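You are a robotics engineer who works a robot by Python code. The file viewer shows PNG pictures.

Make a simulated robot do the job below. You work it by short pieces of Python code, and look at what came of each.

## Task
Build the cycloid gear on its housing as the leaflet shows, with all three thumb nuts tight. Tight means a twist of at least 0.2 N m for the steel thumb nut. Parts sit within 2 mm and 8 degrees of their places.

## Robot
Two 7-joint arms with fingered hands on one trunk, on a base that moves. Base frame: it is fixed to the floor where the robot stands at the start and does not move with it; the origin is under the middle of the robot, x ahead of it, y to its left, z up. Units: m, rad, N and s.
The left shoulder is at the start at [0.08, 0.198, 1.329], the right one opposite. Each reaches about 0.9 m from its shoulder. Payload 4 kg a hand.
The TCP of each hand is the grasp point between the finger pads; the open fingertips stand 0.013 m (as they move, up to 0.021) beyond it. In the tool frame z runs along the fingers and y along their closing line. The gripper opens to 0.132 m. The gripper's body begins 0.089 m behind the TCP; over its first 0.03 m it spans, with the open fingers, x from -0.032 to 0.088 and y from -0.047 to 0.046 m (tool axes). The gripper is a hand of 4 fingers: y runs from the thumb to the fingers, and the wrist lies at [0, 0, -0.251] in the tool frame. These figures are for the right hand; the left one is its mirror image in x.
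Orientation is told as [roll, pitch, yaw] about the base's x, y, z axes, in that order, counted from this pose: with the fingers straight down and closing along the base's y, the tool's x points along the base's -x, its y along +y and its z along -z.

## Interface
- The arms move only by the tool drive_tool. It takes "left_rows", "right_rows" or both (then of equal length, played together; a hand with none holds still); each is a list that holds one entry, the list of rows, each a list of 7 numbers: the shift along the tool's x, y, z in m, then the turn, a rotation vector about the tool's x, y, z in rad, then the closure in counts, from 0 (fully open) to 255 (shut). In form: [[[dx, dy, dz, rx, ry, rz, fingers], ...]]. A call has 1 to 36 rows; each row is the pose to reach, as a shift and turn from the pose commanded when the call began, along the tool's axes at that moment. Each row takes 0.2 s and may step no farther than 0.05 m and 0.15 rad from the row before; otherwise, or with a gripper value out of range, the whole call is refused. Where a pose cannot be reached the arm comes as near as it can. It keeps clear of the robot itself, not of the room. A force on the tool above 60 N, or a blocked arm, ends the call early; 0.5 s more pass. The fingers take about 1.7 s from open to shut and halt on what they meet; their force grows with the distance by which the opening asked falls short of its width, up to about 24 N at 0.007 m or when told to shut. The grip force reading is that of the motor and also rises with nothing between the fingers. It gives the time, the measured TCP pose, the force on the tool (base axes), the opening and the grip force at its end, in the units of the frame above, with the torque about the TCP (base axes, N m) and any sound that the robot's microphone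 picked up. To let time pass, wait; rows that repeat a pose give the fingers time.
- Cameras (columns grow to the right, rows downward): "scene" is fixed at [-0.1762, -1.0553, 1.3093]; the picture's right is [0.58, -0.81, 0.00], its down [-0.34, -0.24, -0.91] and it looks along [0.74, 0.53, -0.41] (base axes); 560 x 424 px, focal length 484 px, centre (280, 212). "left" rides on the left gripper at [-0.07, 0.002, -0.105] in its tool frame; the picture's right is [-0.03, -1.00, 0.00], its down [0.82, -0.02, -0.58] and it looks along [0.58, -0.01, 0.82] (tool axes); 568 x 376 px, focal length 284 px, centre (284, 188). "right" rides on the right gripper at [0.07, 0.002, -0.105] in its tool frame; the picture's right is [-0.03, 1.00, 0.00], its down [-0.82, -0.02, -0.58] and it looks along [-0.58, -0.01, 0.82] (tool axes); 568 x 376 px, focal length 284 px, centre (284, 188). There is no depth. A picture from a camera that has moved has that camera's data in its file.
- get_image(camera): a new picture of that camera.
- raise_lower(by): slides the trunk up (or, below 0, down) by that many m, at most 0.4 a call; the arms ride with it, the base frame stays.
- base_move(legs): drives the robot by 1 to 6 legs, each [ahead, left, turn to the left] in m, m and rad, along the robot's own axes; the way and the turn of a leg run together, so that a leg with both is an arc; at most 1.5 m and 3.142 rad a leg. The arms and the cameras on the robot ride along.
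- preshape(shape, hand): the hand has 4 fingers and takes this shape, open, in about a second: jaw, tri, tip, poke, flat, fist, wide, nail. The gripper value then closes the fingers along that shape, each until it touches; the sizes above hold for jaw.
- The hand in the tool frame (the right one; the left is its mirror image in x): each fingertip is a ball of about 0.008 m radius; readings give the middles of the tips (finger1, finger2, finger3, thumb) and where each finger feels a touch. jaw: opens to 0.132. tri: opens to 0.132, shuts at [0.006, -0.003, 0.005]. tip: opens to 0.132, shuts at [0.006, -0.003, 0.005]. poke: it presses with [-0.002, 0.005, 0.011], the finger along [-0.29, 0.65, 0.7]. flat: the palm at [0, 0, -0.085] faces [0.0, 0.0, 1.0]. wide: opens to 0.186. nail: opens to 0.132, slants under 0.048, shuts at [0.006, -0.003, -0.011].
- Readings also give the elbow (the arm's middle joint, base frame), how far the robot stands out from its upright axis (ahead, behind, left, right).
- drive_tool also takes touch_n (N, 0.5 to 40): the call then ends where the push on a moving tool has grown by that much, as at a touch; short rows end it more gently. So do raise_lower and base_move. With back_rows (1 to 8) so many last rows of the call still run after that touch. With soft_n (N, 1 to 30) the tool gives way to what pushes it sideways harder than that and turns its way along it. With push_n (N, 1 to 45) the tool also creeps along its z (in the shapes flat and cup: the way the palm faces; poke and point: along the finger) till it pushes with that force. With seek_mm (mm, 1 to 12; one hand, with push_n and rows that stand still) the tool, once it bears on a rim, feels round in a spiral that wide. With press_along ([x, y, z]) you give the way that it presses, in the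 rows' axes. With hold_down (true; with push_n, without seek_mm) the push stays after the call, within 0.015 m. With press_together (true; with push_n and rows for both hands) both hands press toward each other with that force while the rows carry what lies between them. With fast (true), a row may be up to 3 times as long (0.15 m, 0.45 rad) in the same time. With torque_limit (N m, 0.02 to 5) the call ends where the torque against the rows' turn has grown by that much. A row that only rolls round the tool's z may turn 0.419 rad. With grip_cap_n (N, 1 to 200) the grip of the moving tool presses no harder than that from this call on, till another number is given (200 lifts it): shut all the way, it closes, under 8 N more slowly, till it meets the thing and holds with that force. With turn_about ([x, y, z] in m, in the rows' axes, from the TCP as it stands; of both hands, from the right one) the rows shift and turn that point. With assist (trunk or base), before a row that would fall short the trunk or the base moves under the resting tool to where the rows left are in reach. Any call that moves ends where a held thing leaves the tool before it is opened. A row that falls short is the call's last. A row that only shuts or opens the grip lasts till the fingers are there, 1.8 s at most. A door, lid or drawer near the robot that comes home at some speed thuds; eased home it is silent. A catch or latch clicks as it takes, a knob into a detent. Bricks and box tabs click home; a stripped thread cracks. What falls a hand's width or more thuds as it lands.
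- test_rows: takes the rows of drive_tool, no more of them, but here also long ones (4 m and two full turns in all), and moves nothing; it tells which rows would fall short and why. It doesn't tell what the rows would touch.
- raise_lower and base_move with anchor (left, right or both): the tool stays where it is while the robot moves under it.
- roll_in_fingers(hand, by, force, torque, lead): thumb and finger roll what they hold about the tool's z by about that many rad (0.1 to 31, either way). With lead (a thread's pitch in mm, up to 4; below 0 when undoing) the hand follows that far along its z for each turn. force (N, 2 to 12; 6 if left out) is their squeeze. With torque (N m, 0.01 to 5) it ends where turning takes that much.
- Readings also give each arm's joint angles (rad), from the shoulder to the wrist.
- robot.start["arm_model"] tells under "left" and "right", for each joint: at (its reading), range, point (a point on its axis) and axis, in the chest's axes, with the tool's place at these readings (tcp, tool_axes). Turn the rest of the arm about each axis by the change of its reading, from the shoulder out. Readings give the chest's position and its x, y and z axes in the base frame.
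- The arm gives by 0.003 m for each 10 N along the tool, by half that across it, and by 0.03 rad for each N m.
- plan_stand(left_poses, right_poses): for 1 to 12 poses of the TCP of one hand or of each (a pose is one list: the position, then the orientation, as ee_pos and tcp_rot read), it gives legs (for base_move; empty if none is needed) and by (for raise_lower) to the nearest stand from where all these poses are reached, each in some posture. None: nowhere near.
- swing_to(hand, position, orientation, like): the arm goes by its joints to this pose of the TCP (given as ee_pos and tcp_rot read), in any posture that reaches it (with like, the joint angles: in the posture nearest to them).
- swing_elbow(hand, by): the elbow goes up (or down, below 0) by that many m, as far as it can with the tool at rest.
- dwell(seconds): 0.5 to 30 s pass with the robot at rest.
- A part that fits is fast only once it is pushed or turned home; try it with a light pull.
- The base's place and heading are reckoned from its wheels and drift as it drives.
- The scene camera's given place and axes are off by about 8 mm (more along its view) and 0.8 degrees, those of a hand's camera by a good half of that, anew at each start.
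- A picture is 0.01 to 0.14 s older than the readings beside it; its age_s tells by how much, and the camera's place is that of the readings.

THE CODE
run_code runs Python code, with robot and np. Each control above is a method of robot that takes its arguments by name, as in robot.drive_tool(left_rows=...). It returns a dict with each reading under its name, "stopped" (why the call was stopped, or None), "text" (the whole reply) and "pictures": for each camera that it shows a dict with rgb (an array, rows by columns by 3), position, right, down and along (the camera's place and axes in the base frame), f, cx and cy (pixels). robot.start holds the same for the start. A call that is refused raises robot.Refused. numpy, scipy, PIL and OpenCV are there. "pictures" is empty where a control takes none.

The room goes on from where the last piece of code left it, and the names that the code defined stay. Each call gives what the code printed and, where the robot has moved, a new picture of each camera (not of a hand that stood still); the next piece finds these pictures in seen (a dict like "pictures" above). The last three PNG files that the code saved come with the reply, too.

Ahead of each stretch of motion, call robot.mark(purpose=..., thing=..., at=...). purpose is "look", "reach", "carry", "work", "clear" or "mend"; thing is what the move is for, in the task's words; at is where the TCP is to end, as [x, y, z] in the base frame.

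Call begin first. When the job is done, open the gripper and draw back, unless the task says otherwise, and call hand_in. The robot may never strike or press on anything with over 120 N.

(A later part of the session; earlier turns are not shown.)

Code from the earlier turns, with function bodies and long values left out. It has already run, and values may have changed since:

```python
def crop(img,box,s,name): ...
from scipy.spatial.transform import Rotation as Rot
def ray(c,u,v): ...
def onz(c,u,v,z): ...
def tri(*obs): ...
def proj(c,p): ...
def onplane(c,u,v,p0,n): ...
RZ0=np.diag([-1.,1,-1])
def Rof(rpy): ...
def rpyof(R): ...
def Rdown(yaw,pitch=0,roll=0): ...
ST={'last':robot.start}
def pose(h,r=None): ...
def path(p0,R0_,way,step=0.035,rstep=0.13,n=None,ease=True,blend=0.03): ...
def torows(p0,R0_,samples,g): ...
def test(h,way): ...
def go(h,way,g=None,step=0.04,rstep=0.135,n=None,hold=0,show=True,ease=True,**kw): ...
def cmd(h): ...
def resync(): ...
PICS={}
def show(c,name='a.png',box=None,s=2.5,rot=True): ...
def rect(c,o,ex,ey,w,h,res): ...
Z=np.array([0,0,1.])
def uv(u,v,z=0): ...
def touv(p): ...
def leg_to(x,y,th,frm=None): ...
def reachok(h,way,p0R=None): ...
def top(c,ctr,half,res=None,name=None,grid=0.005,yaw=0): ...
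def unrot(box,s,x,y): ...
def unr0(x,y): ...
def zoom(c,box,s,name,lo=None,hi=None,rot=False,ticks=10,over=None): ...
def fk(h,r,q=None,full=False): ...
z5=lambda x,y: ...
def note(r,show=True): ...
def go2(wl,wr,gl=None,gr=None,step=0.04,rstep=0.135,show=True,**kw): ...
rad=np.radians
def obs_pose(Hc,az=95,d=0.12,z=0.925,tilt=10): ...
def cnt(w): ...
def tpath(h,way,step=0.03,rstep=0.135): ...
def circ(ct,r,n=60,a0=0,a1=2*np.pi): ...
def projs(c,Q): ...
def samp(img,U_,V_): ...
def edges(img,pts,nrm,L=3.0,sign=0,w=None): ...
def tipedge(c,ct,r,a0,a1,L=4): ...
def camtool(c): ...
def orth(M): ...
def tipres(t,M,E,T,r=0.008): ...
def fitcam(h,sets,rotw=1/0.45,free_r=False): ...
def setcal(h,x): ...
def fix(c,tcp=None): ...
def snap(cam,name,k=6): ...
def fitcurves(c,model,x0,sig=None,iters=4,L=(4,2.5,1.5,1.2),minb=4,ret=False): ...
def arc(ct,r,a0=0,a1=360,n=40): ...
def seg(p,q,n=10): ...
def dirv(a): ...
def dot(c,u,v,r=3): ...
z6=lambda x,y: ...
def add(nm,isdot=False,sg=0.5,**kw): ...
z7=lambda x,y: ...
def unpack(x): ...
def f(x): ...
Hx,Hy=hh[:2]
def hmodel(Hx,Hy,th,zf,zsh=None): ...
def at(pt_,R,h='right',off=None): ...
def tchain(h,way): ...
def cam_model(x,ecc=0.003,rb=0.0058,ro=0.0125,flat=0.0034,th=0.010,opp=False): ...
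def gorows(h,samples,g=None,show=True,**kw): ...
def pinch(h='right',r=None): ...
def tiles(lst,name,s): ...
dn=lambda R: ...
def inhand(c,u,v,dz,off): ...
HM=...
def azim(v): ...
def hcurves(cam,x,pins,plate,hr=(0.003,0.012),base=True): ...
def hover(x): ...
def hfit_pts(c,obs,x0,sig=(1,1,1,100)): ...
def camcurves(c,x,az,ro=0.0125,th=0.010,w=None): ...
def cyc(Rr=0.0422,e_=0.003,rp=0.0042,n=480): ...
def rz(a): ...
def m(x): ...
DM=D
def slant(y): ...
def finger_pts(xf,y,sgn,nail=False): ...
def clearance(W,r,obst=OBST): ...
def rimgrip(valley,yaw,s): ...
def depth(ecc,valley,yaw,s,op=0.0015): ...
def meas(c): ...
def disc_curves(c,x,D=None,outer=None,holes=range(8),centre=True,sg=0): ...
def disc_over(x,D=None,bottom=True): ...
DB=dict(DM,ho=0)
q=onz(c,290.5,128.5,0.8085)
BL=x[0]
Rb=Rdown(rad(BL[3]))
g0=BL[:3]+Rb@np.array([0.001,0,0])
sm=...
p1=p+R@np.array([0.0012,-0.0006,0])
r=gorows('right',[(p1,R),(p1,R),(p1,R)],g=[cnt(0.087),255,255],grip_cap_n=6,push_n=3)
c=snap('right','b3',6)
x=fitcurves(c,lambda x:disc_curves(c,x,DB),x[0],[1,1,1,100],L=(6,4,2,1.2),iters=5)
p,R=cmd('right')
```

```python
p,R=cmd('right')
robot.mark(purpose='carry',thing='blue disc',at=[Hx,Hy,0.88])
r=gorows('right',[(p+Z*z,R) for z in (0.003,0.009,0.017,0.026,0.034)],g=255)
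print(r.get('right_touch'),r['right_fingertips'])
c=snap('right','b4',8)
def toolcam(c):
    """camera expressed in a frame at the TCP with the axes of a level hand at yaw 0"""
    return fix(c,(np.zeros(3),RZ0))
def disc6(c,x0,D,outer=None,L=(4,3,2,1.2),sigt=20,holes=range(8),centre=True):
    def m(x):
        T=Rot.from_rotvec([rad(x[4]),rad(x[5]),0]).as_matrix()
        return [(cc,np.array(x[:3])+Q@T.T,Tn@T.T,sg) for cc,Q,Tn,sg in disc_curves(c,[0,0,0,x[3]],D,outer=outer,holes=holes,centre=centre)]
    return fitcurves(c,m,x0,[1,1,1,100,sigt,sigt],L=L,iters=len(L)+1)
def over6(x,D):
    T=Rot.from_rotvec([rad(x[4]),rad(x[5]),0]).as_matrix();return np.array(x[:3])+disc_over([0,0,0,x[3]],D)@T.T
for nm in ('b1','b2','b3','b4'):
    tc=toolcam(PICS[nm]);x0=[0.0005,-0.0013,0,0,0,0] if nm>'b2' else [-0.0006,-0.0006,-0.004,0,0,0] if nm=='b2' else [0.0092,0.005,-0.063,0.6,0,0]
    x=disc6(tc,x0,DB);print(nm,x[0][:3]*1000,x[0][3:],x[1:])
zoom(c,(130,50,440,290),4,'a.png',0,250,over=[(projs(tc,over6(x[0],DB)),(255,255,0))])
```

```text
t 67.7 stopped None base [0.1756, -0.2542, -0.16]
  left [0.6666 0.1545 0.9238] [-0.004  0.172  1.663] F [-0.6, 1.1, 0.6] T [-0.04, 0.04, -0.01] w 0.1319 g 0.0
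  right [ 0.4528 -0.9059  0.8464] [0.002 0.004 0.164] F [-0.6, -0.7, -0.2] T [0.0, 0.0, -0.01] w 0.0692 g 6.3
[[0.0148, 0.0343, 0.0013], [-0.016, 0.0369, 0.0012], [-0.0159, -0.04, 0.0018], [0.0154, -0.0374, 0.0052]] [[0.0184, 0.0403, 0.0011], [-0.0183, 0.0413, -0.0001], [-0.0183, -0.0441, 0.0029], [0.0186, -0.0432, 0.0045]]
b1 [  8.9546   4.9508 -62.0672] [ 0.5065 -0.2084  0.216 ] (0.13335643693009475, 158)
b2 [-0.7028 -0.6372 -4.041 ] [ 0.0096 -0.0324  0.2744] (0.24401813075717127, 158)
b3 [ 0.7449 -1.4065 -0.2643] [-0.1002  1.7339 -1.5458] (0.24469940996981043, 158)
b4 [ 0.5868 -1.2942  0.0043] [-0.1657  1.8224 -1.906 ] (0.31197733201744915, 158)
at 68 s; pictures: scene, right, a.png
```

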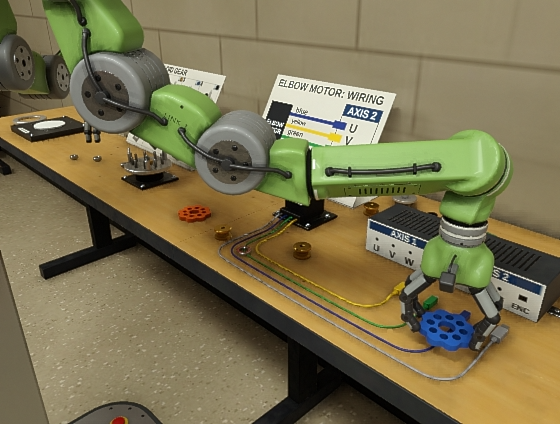

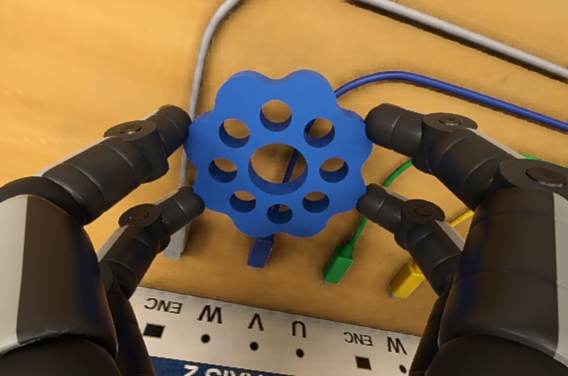

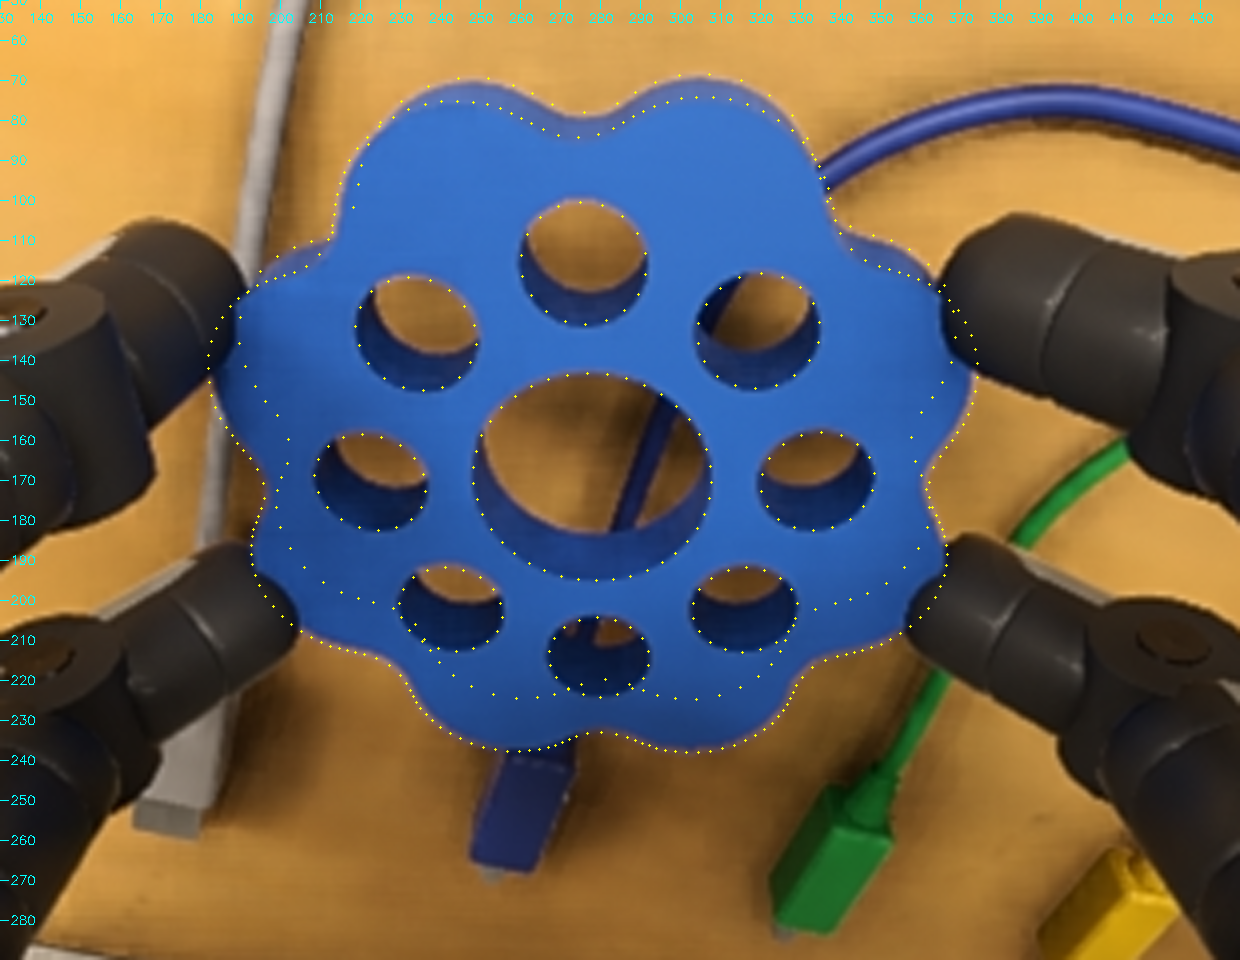

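```python
XB=x[0].copy()
print(robot.plan_stand(right_poses=[[Hx,Hy,0.875,0,0,rad(80)],[Hx,Hy,0.93,0,0,rad(80)]])['text'])
bx,by,bth=ST['last']['robot x, y, heading']
A=uv(0.225,0.035)
r=note(robot.base_move(legs=[leg_to(A[0],A[1],bth)],anchor='left'));resync()
print(r.get('right_touch'))
cl=snap('left','l15',8)
def left_housing(cl,x0,pins=(60,20,-60,140,180)):
    x=fitcurves(cl,lambda x:hcurves(cl,x,pins,[(-135,-60),(175,210),(0,25)]),x0,[1,1,1,10],L=(5,3,2,1.2),iters=5,minb=2);return x
for nm in ('h2','l14','l15'):
    cc=fix(PICS[nm],PICS[nm]['tcp']);x=left_housing(cc,[Hx,Hy,0.8478,0]);print(nm,x)
zoom(cc,(190,140,370,300),6,'a.png',10,200,over=[(projs(cc,hover(x[0])),(255,0,0))])
```

```text
legs: [[0.075, 0.15, 0.0]]
by: -0.1
t 73.2 stopped None base [0.2248, -0.009, -0.157]
  left [0.6622 0.1561 0.9234] [-0.005  0.172  1.667] F [0.3, 0.2, -0.4] T [0.02, -0.02, -0.04] w 0.1319 g 0.2
  right [ 0.5055 -0.6583  0.8472] [0.001 0.004 0.17 ] F [0.0, 0.2, 0.1] T [0.02, 0.01, 0.01] w 0.0692 g 6.0
[[0.0149, 0.0357, 0.001], [-0.0156, 0.0355, 0.0002], [-0.0153, -0.039, 0.0021], [0.0151, -0.0386, 0.0049]]
h2 (array([ 0.6752,  0.0204,  0.8477, -0.1091]), 0.17595531833015868, 152)
l14 (array([ 0.6761,  0.0196,  0.8476, -0.0976]), 0.21683687994333672, 152)
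l15 (array([0.6723, 0.026 , 0.8484, 0.2479]), 0.19245314039966074, 153)
at 73 s; pictures: scene, right, left, a.png
```

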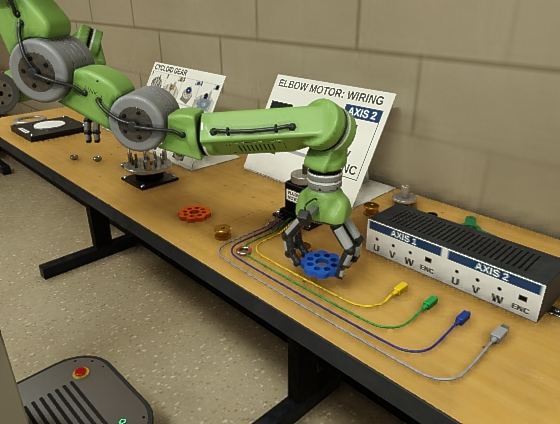

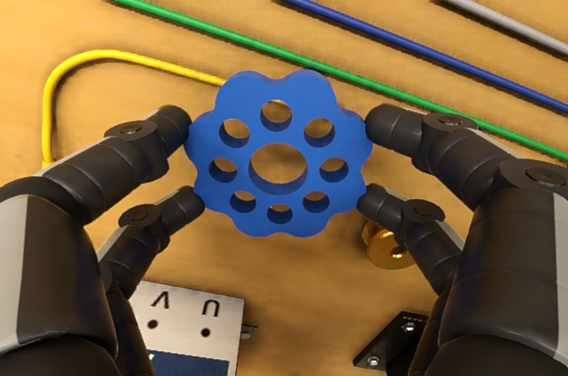

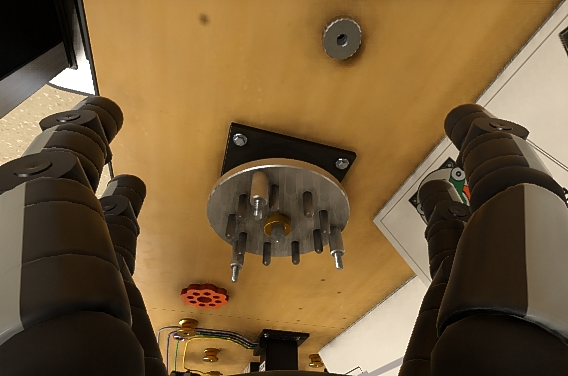

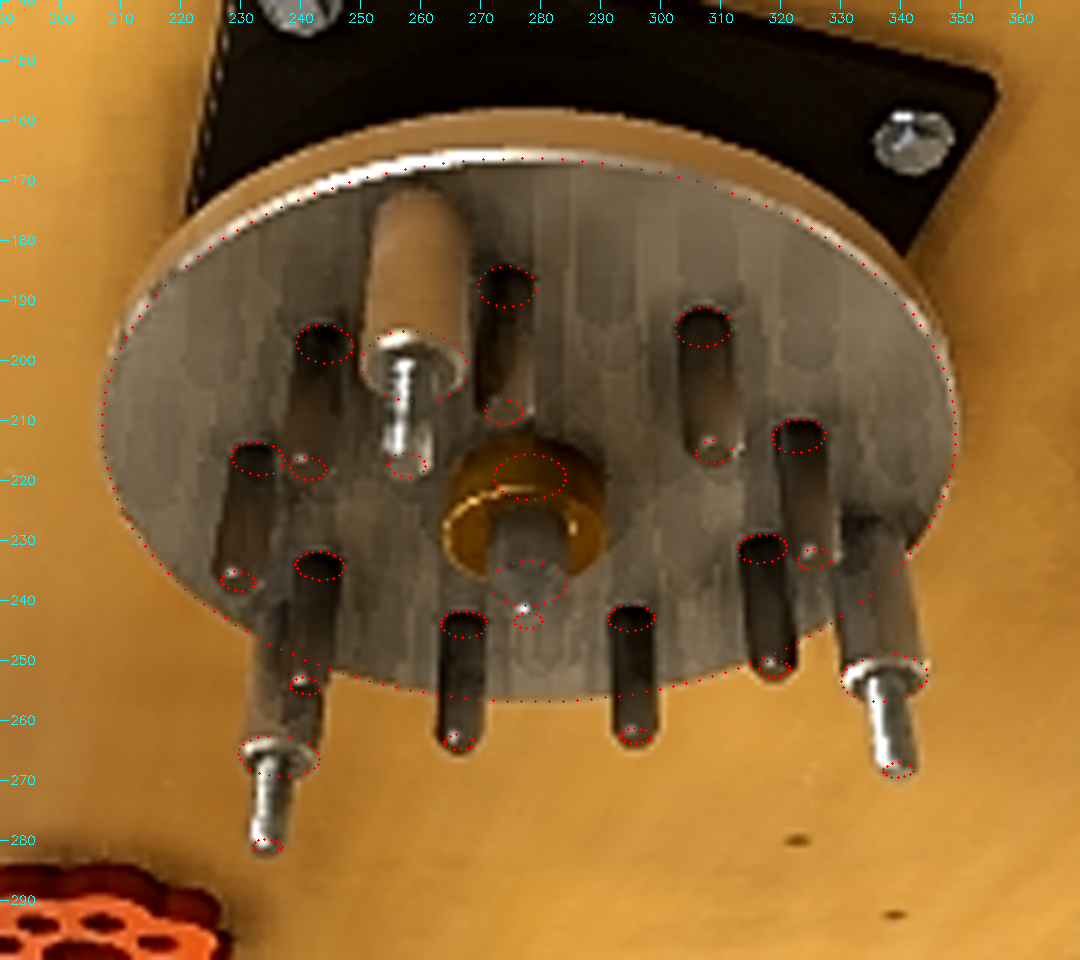

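```python
HL=x[0].copy();Hr=np.r_[HL[:3]+[-0.001,0.0015,0.0015],HL[3]]
def disc_in_tool(x):
    T=Rot.from_rotvec([rad(x[4]),rad(x[5]),0]).as_matrix();return RZ0@np.array(x[:3]),RZ0@T@rz(x[3])
def hand_for(obj_tool,pos,ang):
    t,M=obj_tool;R=rz(ang)@M.T;return np.array(pos)-R@t,R
c=snap('right','b5',6);XB=disc6(toolcam(c),XB,DB)[0];print(XB)
OT=disc_in_tool(XB);TH_D=0.0093
dc=Hr[:3]+DM['e']*dirv(Hr[3]-100)
def dpose(hb,ang=80): return hand_for(OT,dc+Z*(hb+TH_D),ang+Hr[3])
way=[hand_for(OT,[0.53,-0.56,0.89],18),hand_for(OT,[0.60,-0.26,0.922],50),hand_for(OT,[dc[0]-0.008,dc[1]-0.04,0.924],78),dpose(0.057),dpose(0.032)]
t=tpath('right',way,0.035);print(t)
if 'every' in t[1]:
    r=go('right',way,g=255,step=0.035)
    print(r.get('right_touch'))
    c=snap('right','b6',10);cl=snap('left','l16',10)
    zoom(c,(100,0,470,270),3.6,'a.png',0,200,over=[(projs(meas(c),hover(Hr)),(255,0,0))])
    zoom(cl,(190,140,370,320),6,'b.png',10,200)
```

```text
[ 0.0007 -0.0012 -0.0001 -0.1234  1.7801 -2.0039]
(23, 'every row is in reach')
t 78.2 stopped None base [0.2247, -0.0092, -0.157]
  left [0.6636 0.1561 0.9225] [-0.003  0.173  1.667] F [-0.1, 0.3, -0.7] T [0.01, -0.01, 0.0] w 0.1319 g 0.0
  right [0.6691 0.0262 0.8905] [-0.03   0.038  1.4  ] F [-0.3, -0.2, -0.5] T [0.04, -0.02, 0.01] w 0.0693 g 6.5
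[[0.0142, 0.0342, 0.0007], [-0.0163, 0.0363, 0.0005], [-0.0162, -0.0384, 0.002], [0.0161, -0.0384, 0.0048]]
at 78 s; pictures: scene, right, a.png, b.png
```

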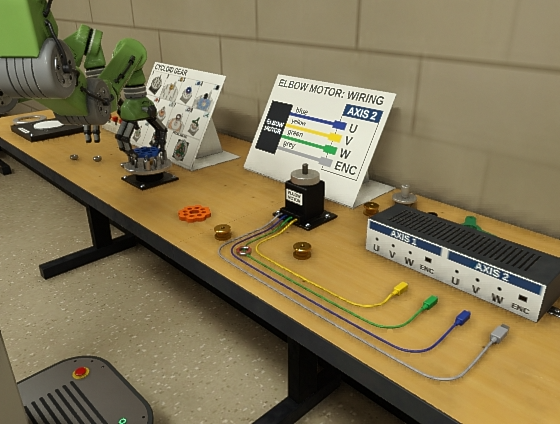

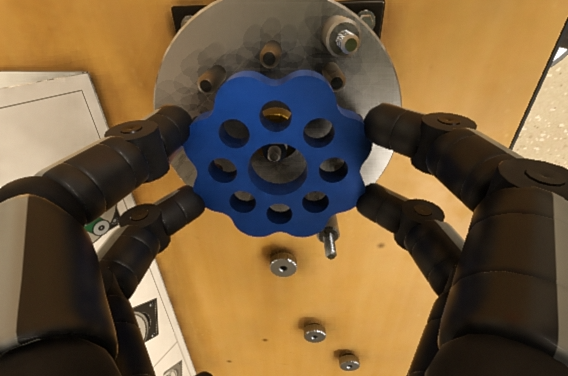

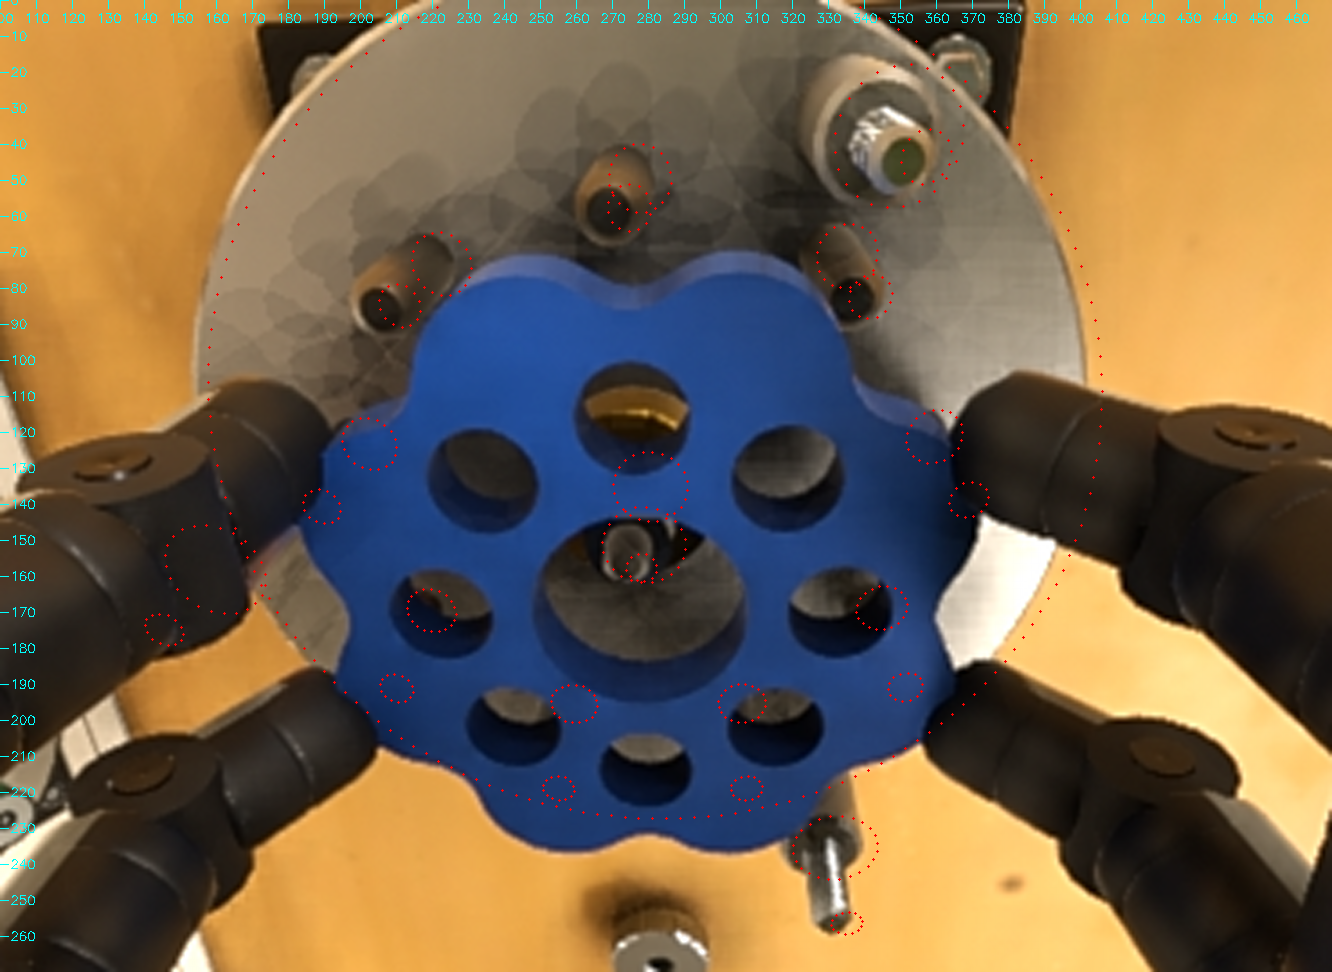

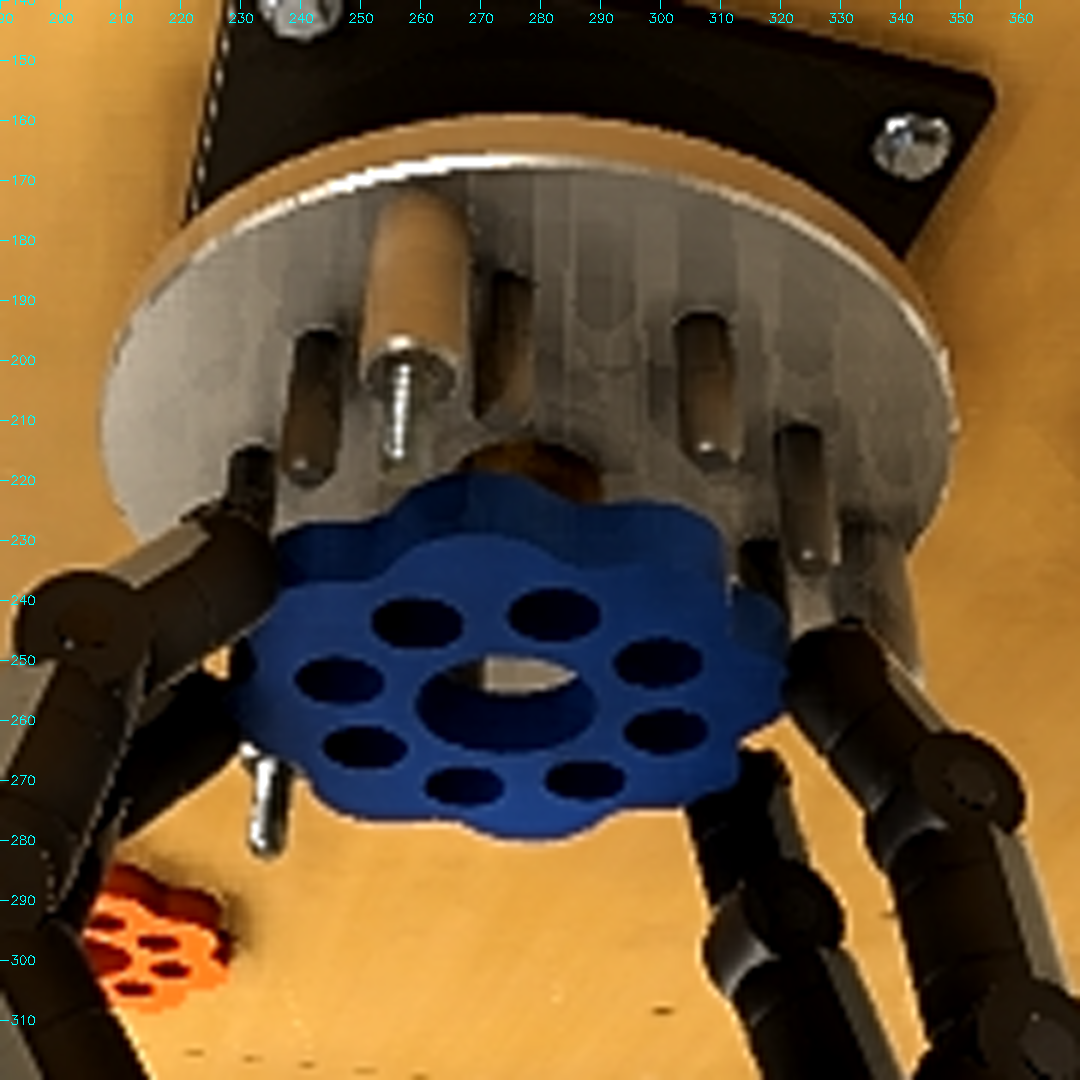

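```python
cm=meas(c)
x1,res=hfit_pts(cm,[('pin',-60,205.1,85.7),('pin',-100,269.1,57.9),('pin',-140,336.7,82.7),('stud',-130,350.8,44.7),('stud',110,331,256.5),('pil',0,274,158.2)],Hr);print(x1,res)
Hr=x1
def world_disc(cm,x):
    p,R=cm['tcp'];t,M=disc_in_tool(x);W=R@M;return p+R@t,azim(W[:,0]),np.degrees(W[:2,2])
XB=disc6(toolcam(c),XB,DB)[0];print(XB)
dp,da,dt=world_disc(cm,XB)
def rel(dp,da,H,ecc=-100,val=80):
    tgt=H[:3]+DM['e']*dirv(H[3]+ecc);return (tgt-dp)[:2]*1000,'bottom over floor',(dp[2]-TH_D-H[2])*1000,'turn',(H[3]+val-da+22.5)%45-22.5
print('right',rel(dp,da,Hr),dt)
clm=meas(cl)
HL=fitcurves(clm,lambda x:hcurves(clm,x,(60,20,140),[(175,190),(0,25)])+[(clm,*arc(np.array(x[:3])-Z*0.0075,HM['Rplate']+0.0004,60,130,0),0)][:0],HL,[1,1,1,0.2],L=(2,1.5,1.2),minb=2);print(HL);HL=HL[0]
q=onz(clm,274,257.3,dp[2]-0.0015)
xl_=disc6(clm,[*q,80,0,0],DB,outer=None,sigt=1);print(xl_)
print('left',rel(xl_[0][:3],xl_[0][3],HL))
zoom(cl,(190,140,370,320),6,'b.png',10,200,over=[(projs(clm,hover(HL)),(255,0,0)),(projs(clm,over6(xl_[0],dict(DB,th=TH_D))),(255,255,0))])
zoom(c,(100,0,470,270),3.6,'a.png',0,200,over=[(projs(cm,hover(Hr)),(255,0,0)),(projs(toolcam(c),over6(XB,DB)),(255,255,0))])
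```

```text
[0.6734 0.0273 0.8502 0.2827] [ 0.7 -0.3  0.1  0.4 -0.1  0.2 -0.3 -0.5  0.1  0.4 -0.4  0. ]
[ 0.0009 -0.0014 -0.0004 -0.1957  1.5193 -2.0524]
right (array([ 2.3096, -2.185 ]), 'bottom over floor', np.float64(30.599201294092992), 'turn', np.float64(0.22991237445539525)) [-0.1746  0.1571]
(array([0.6734, 0.0248, 0.8474, 0.2298]), 0.22421011749892503, 76)
(array([ 0.6708,  0.0256,  0.8884, 80.075 ,  0.2457,  0.0198]), 0.1143856308216698, 158)
left (array([ 2.134 , -3.4337]), 'bottom over floor', np.float64(31.680570276834132), 'turn', np.float64(0.15476861677596787))
at 78 s; pictures: b.png, a.png
```

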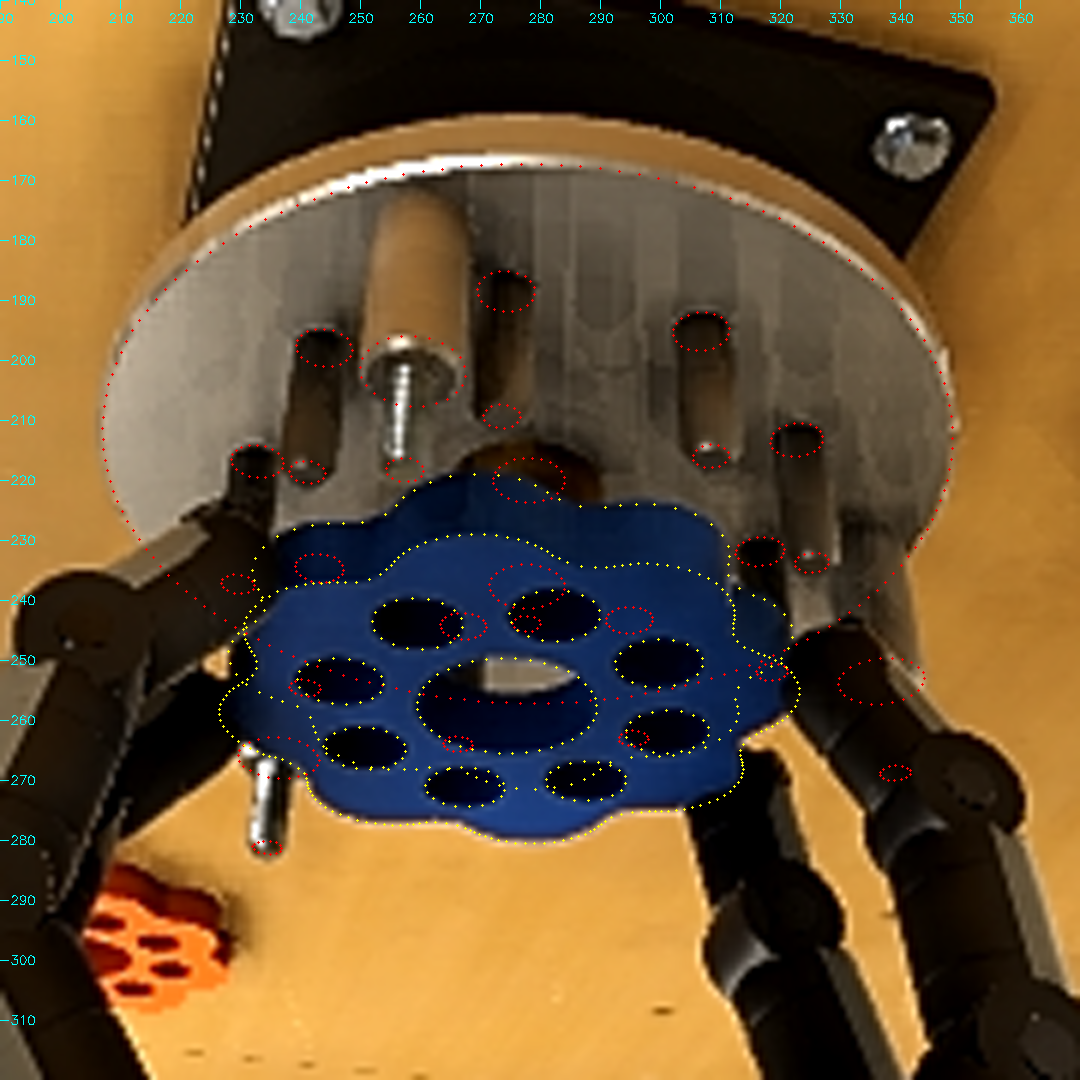

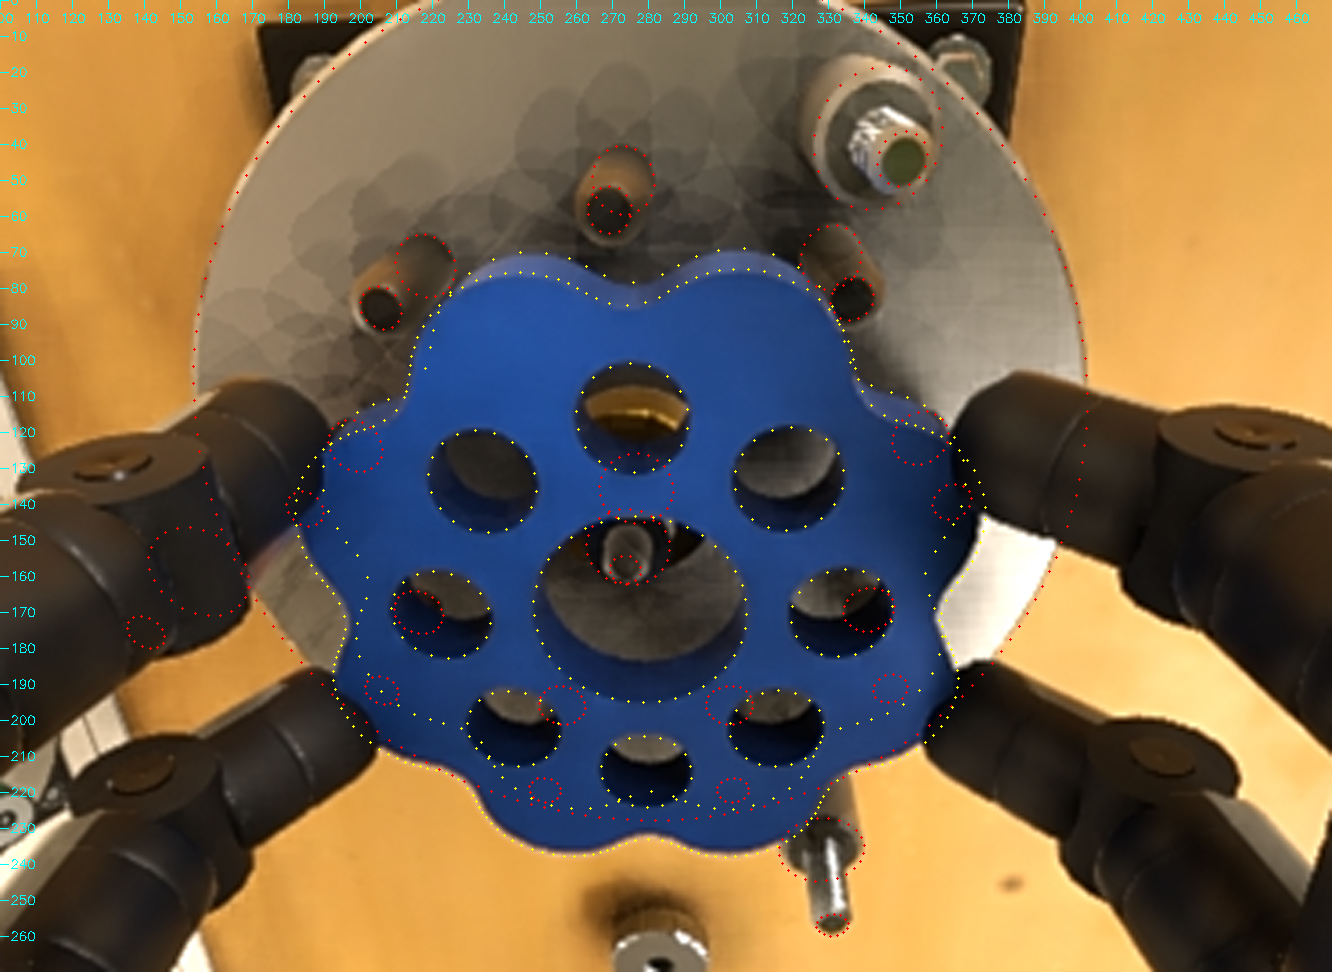

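```python
p,R=cmd('right');p1=p+np.array([0.0022,-0.0021,0]);R1=rz(0.2)@R
sm=[(p+(p1-p)*0.6-Z*0.001,R1),(p1-Z*0.003,R1),(p1-Z*0.0055,R1)]+[(p1-Z*z,R1) for z in np.arange(0.007,0.0151,0.001)]
r=gorows('right',sm,g=255,touch_n=2.0)
print(r.get('right_touch'),r['right_fingertips'])
c=snap('right','b7',8);cl=snap('left','l17',8)
cm=meas(c);clm=meas(cl)
xl_=disc6(clm,np.r_[xl_[0][:3]+(cm['tcp'][0]-PICS['b6']['tcp'][0]),xl_[0][3:]],DB,sigt=3);print(xl_)
print('left',rel(xl_[0][:3],xl_[0][3],HL))
zoom(cl,(190,140,370,320),6,'b.png',10,200,over=[(projs(clm,hover(HL)),(255,0,0))])
zoom(c,(100,0,470,270),3.6,'a.png',0,200)
```

```text
t 80.9 stopped stopped in row 11 (right hand): the force on the tool changed by as much as was asked; the commanded pose now lies on the row's line, as far along as the tool got base [0.2247, -0.0092, -0.157]
  left [0.6637 0.1564 0.9224] [-0.003  0.173  1.667] F [0.7, -0.1, 0.5] T [-0.01, 0.01, 0.05] w 0.1319 g 0.0
  right [0.6712 0.0238 0.88  ] [-0.029  0.036  1.402] F [0.3, -0.6, 0.4] T [0.01, 0.04, -0.02] w 0.0694 g 5.3
  > stopped in row 11 (right hand): the force on the tool changed by as much as was asked; the commanded pose now lies on the row's line, as far along as the tool got
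[[0.0157, 0.0348, 0.0003], [-0.0164, 0.036, 0.0008], [-0.0158, -0.0385, 0.0022], [0.0158, -0.0378, 0.0046]] [[0.0184, 0.0403, 0.0011], [-0.0177, 0.0414, 0.0], [-0.0183, -0.0441, 0.0029], [0.0186, -0.0432, 0.0045]]
(array([ 0.6727,  0.0232,  0.8776, 79.9736,  0.3051, -0.1519]), 0.10519955159704086, 158)
left (array([ 0.2305, -1.0026]), 'bottom over floor', np.float64(20.834268069391705), 'turn', np.float64(0.2562350423726514))
at 81 s; pictures: scene, right, b.png, a.png
```

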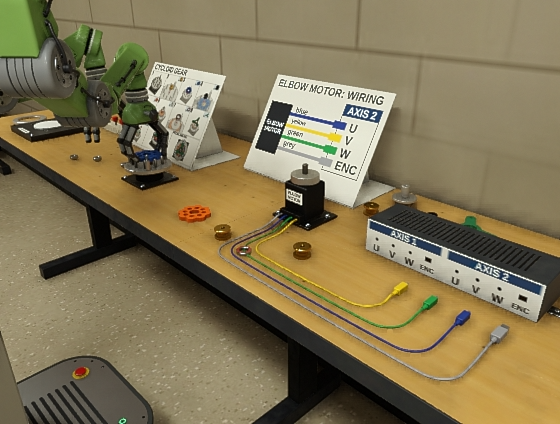

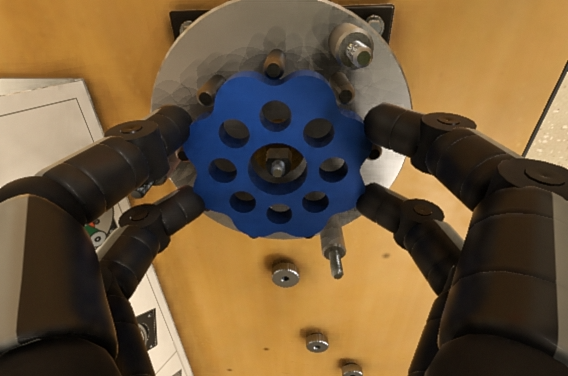

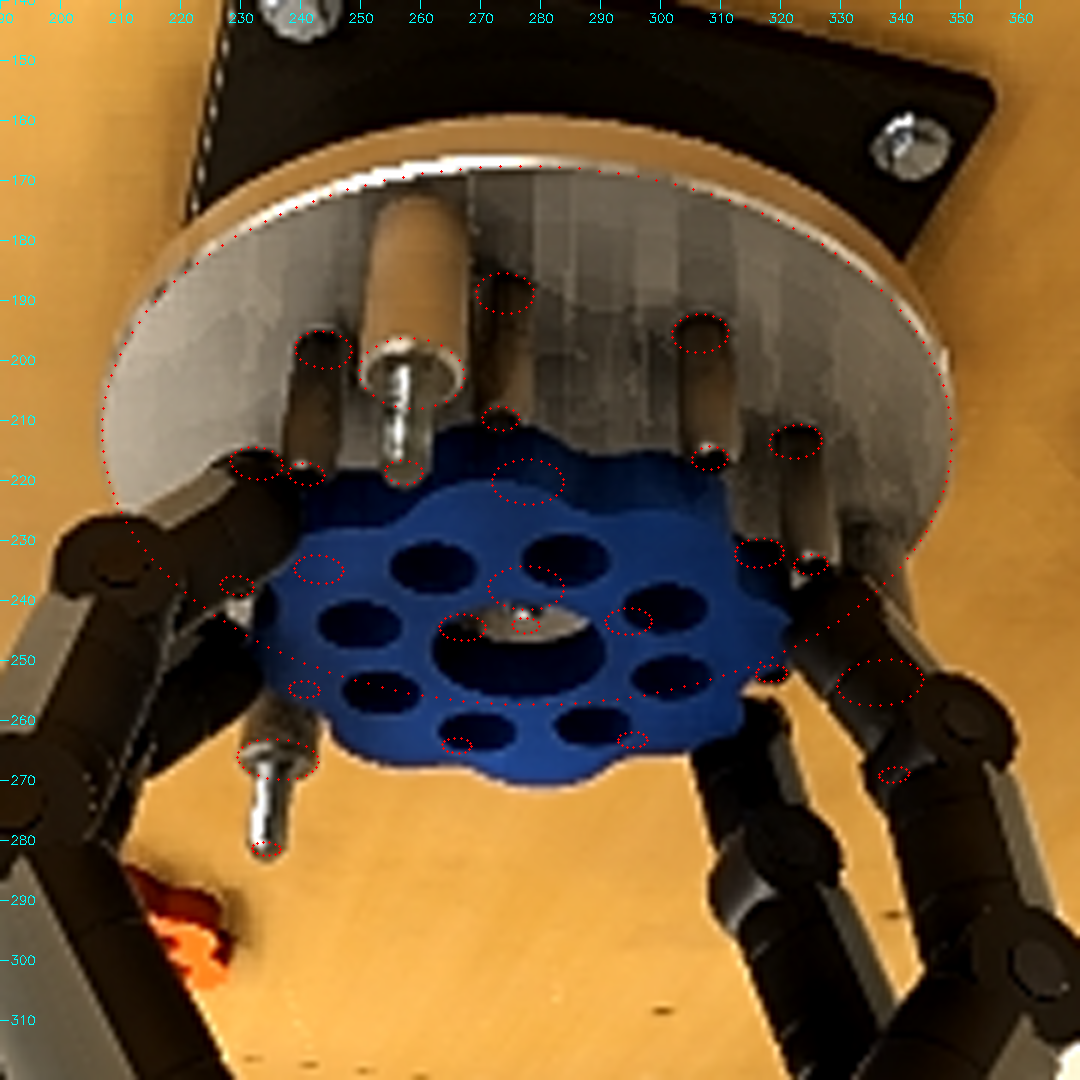

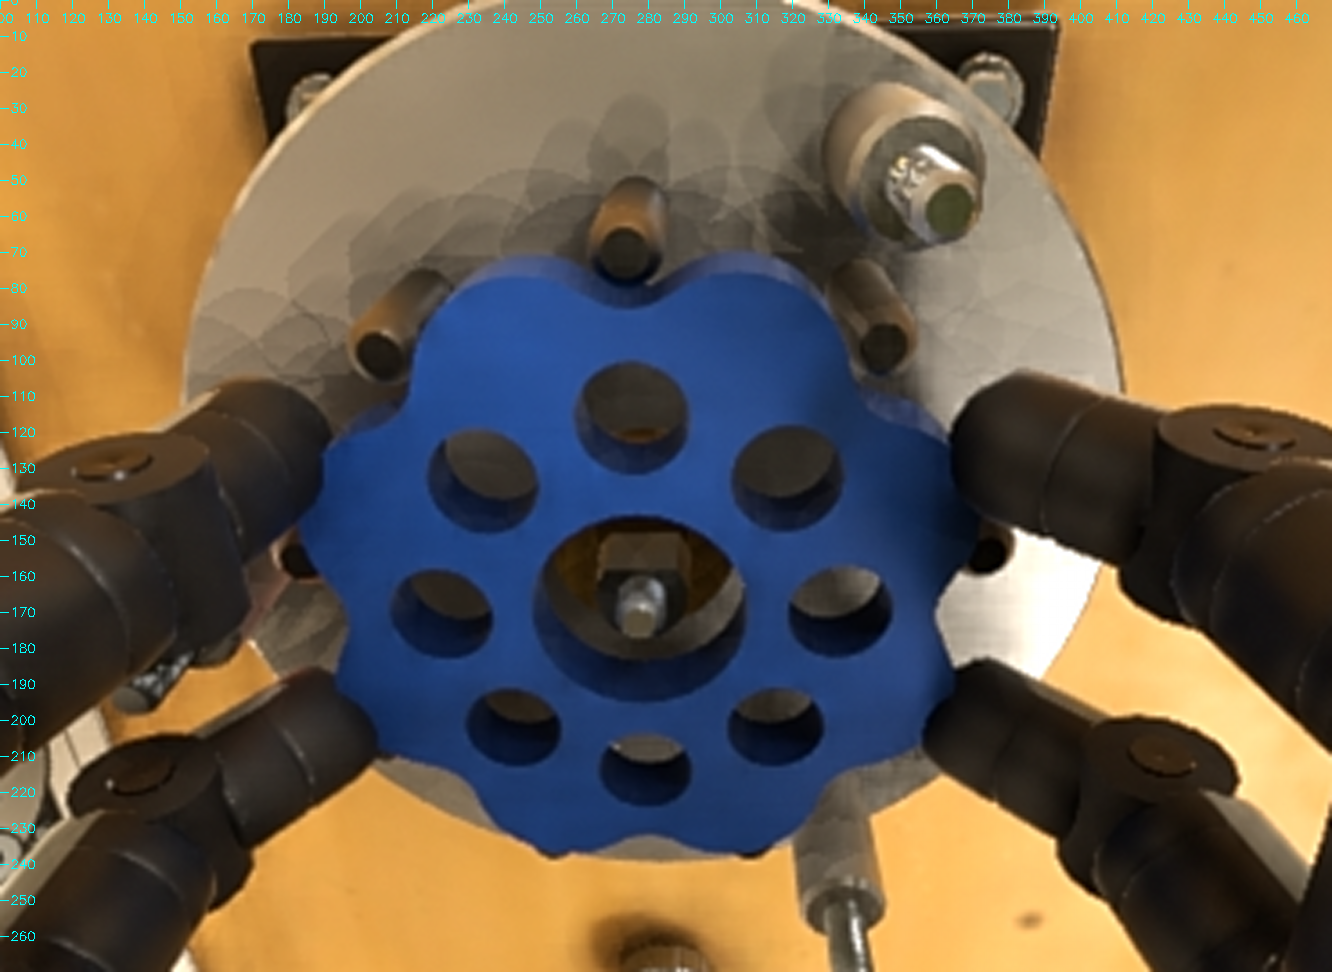

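```python
p,R=cmd('right')
robot.mark(purpose='clear',thing='blue disc',at=(p+Z*0.04).tolist())
r=gorows('right',[(p+Z*z,R) for z in (0.001,0.002,0.003,0.004,0.012,0.026,0.038,0.043)],g=cnt(0.083))
c=snap('right','b8',8);cl=snap('left','l18',8);clm=meas(cl)
xl_=disc6(clm,np.r_[HL[:3]+DM['e']*dirv(-100)+Z*TH_D,80,0,0],DB,sigt=5,holes=(0,1,7,2,6),L=(3,2,1.2));print(xl_)
print('left',rel(xl_[0][:3],xl_[0][3],HL))
zoom(cl,(190,140,370,300),6,'b.png',10,200,over=[(projs(clm,disc_over(np.r_[HL[:3]+DM['e']*dirv(-100)+Z*TH_D,80],dict(DB,th=TH_D))),(255,255,0))])
zoom(c,(100,0,470,270),3.6,'a.png',0,200)
```

```text
t 82.9 stopped None base [0.2247, -0.0092, -0.157]
  left [0.6636 0.1564 0.9225] [-0.003  0.173  1.667] F [0.9, 0.2, 0.5] T [-0.01, 0.01, -0.02] w 0.1319 g 0.0
  right [0.6718 0.0227 0.9232] [-0.03   0.034  1.401] F [0.6, 0.6, -0.4] T [-0.02, -0.05, 0.04] w 0.0817 g 0.0
(array([ 0.6727,  0.0243,  0.859 , 80.829 , -0.5764, -0.2657]), 0.16119035312406865, 108)
left (array([ 0.2199, -2.1086]), 'bottom over floor', np.float64(2.320121227779137), 'turn', np.float64(-0.5992140808845505))
at 83 s; pictures: scene, right, b.png, a.png
```

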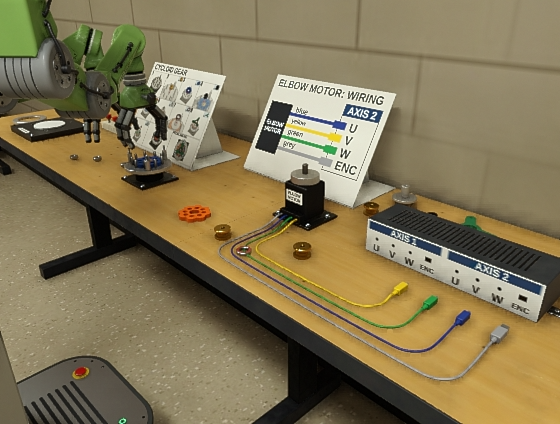

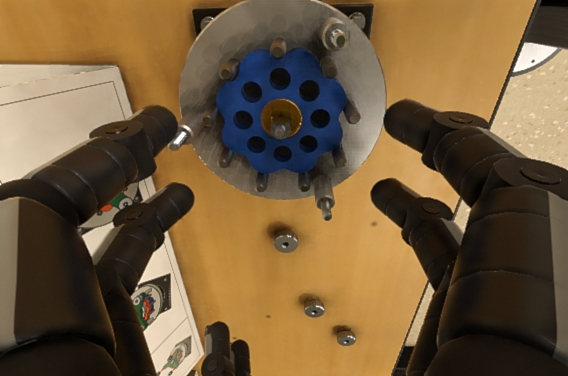

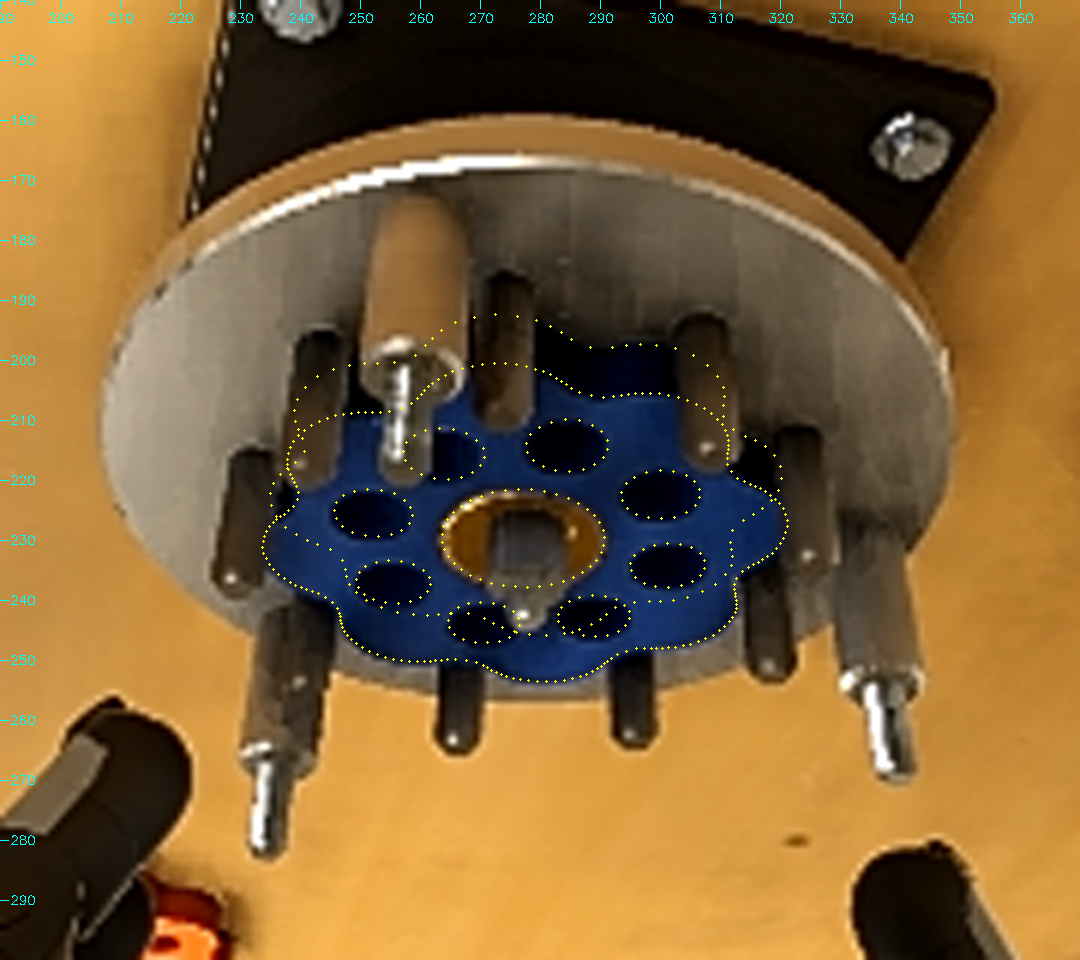

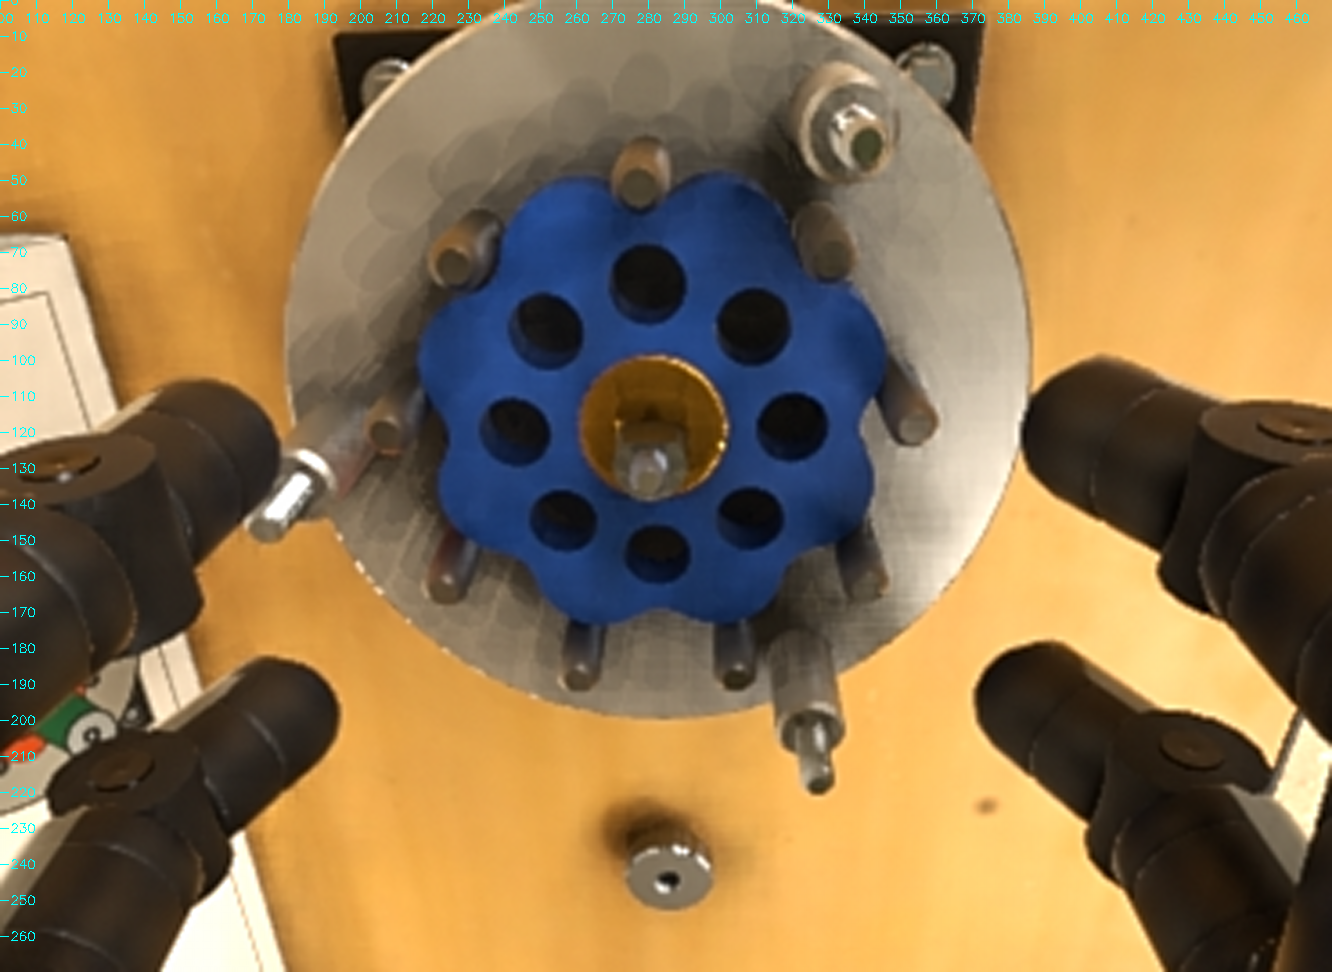

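```python
s=snap('scene','s5',8)
zoom(s,(340,165,560,330),6,'a.png',0,230)
zoom(PICS['s1'],(60,140,260,230),6.5,'b.png',0,230)
zoom(PICS['leaf1'],(130,280,250,376),9,'c.png',0,230)
```

```text
at 83 s; pictures: a.png, b.png, c.png
```

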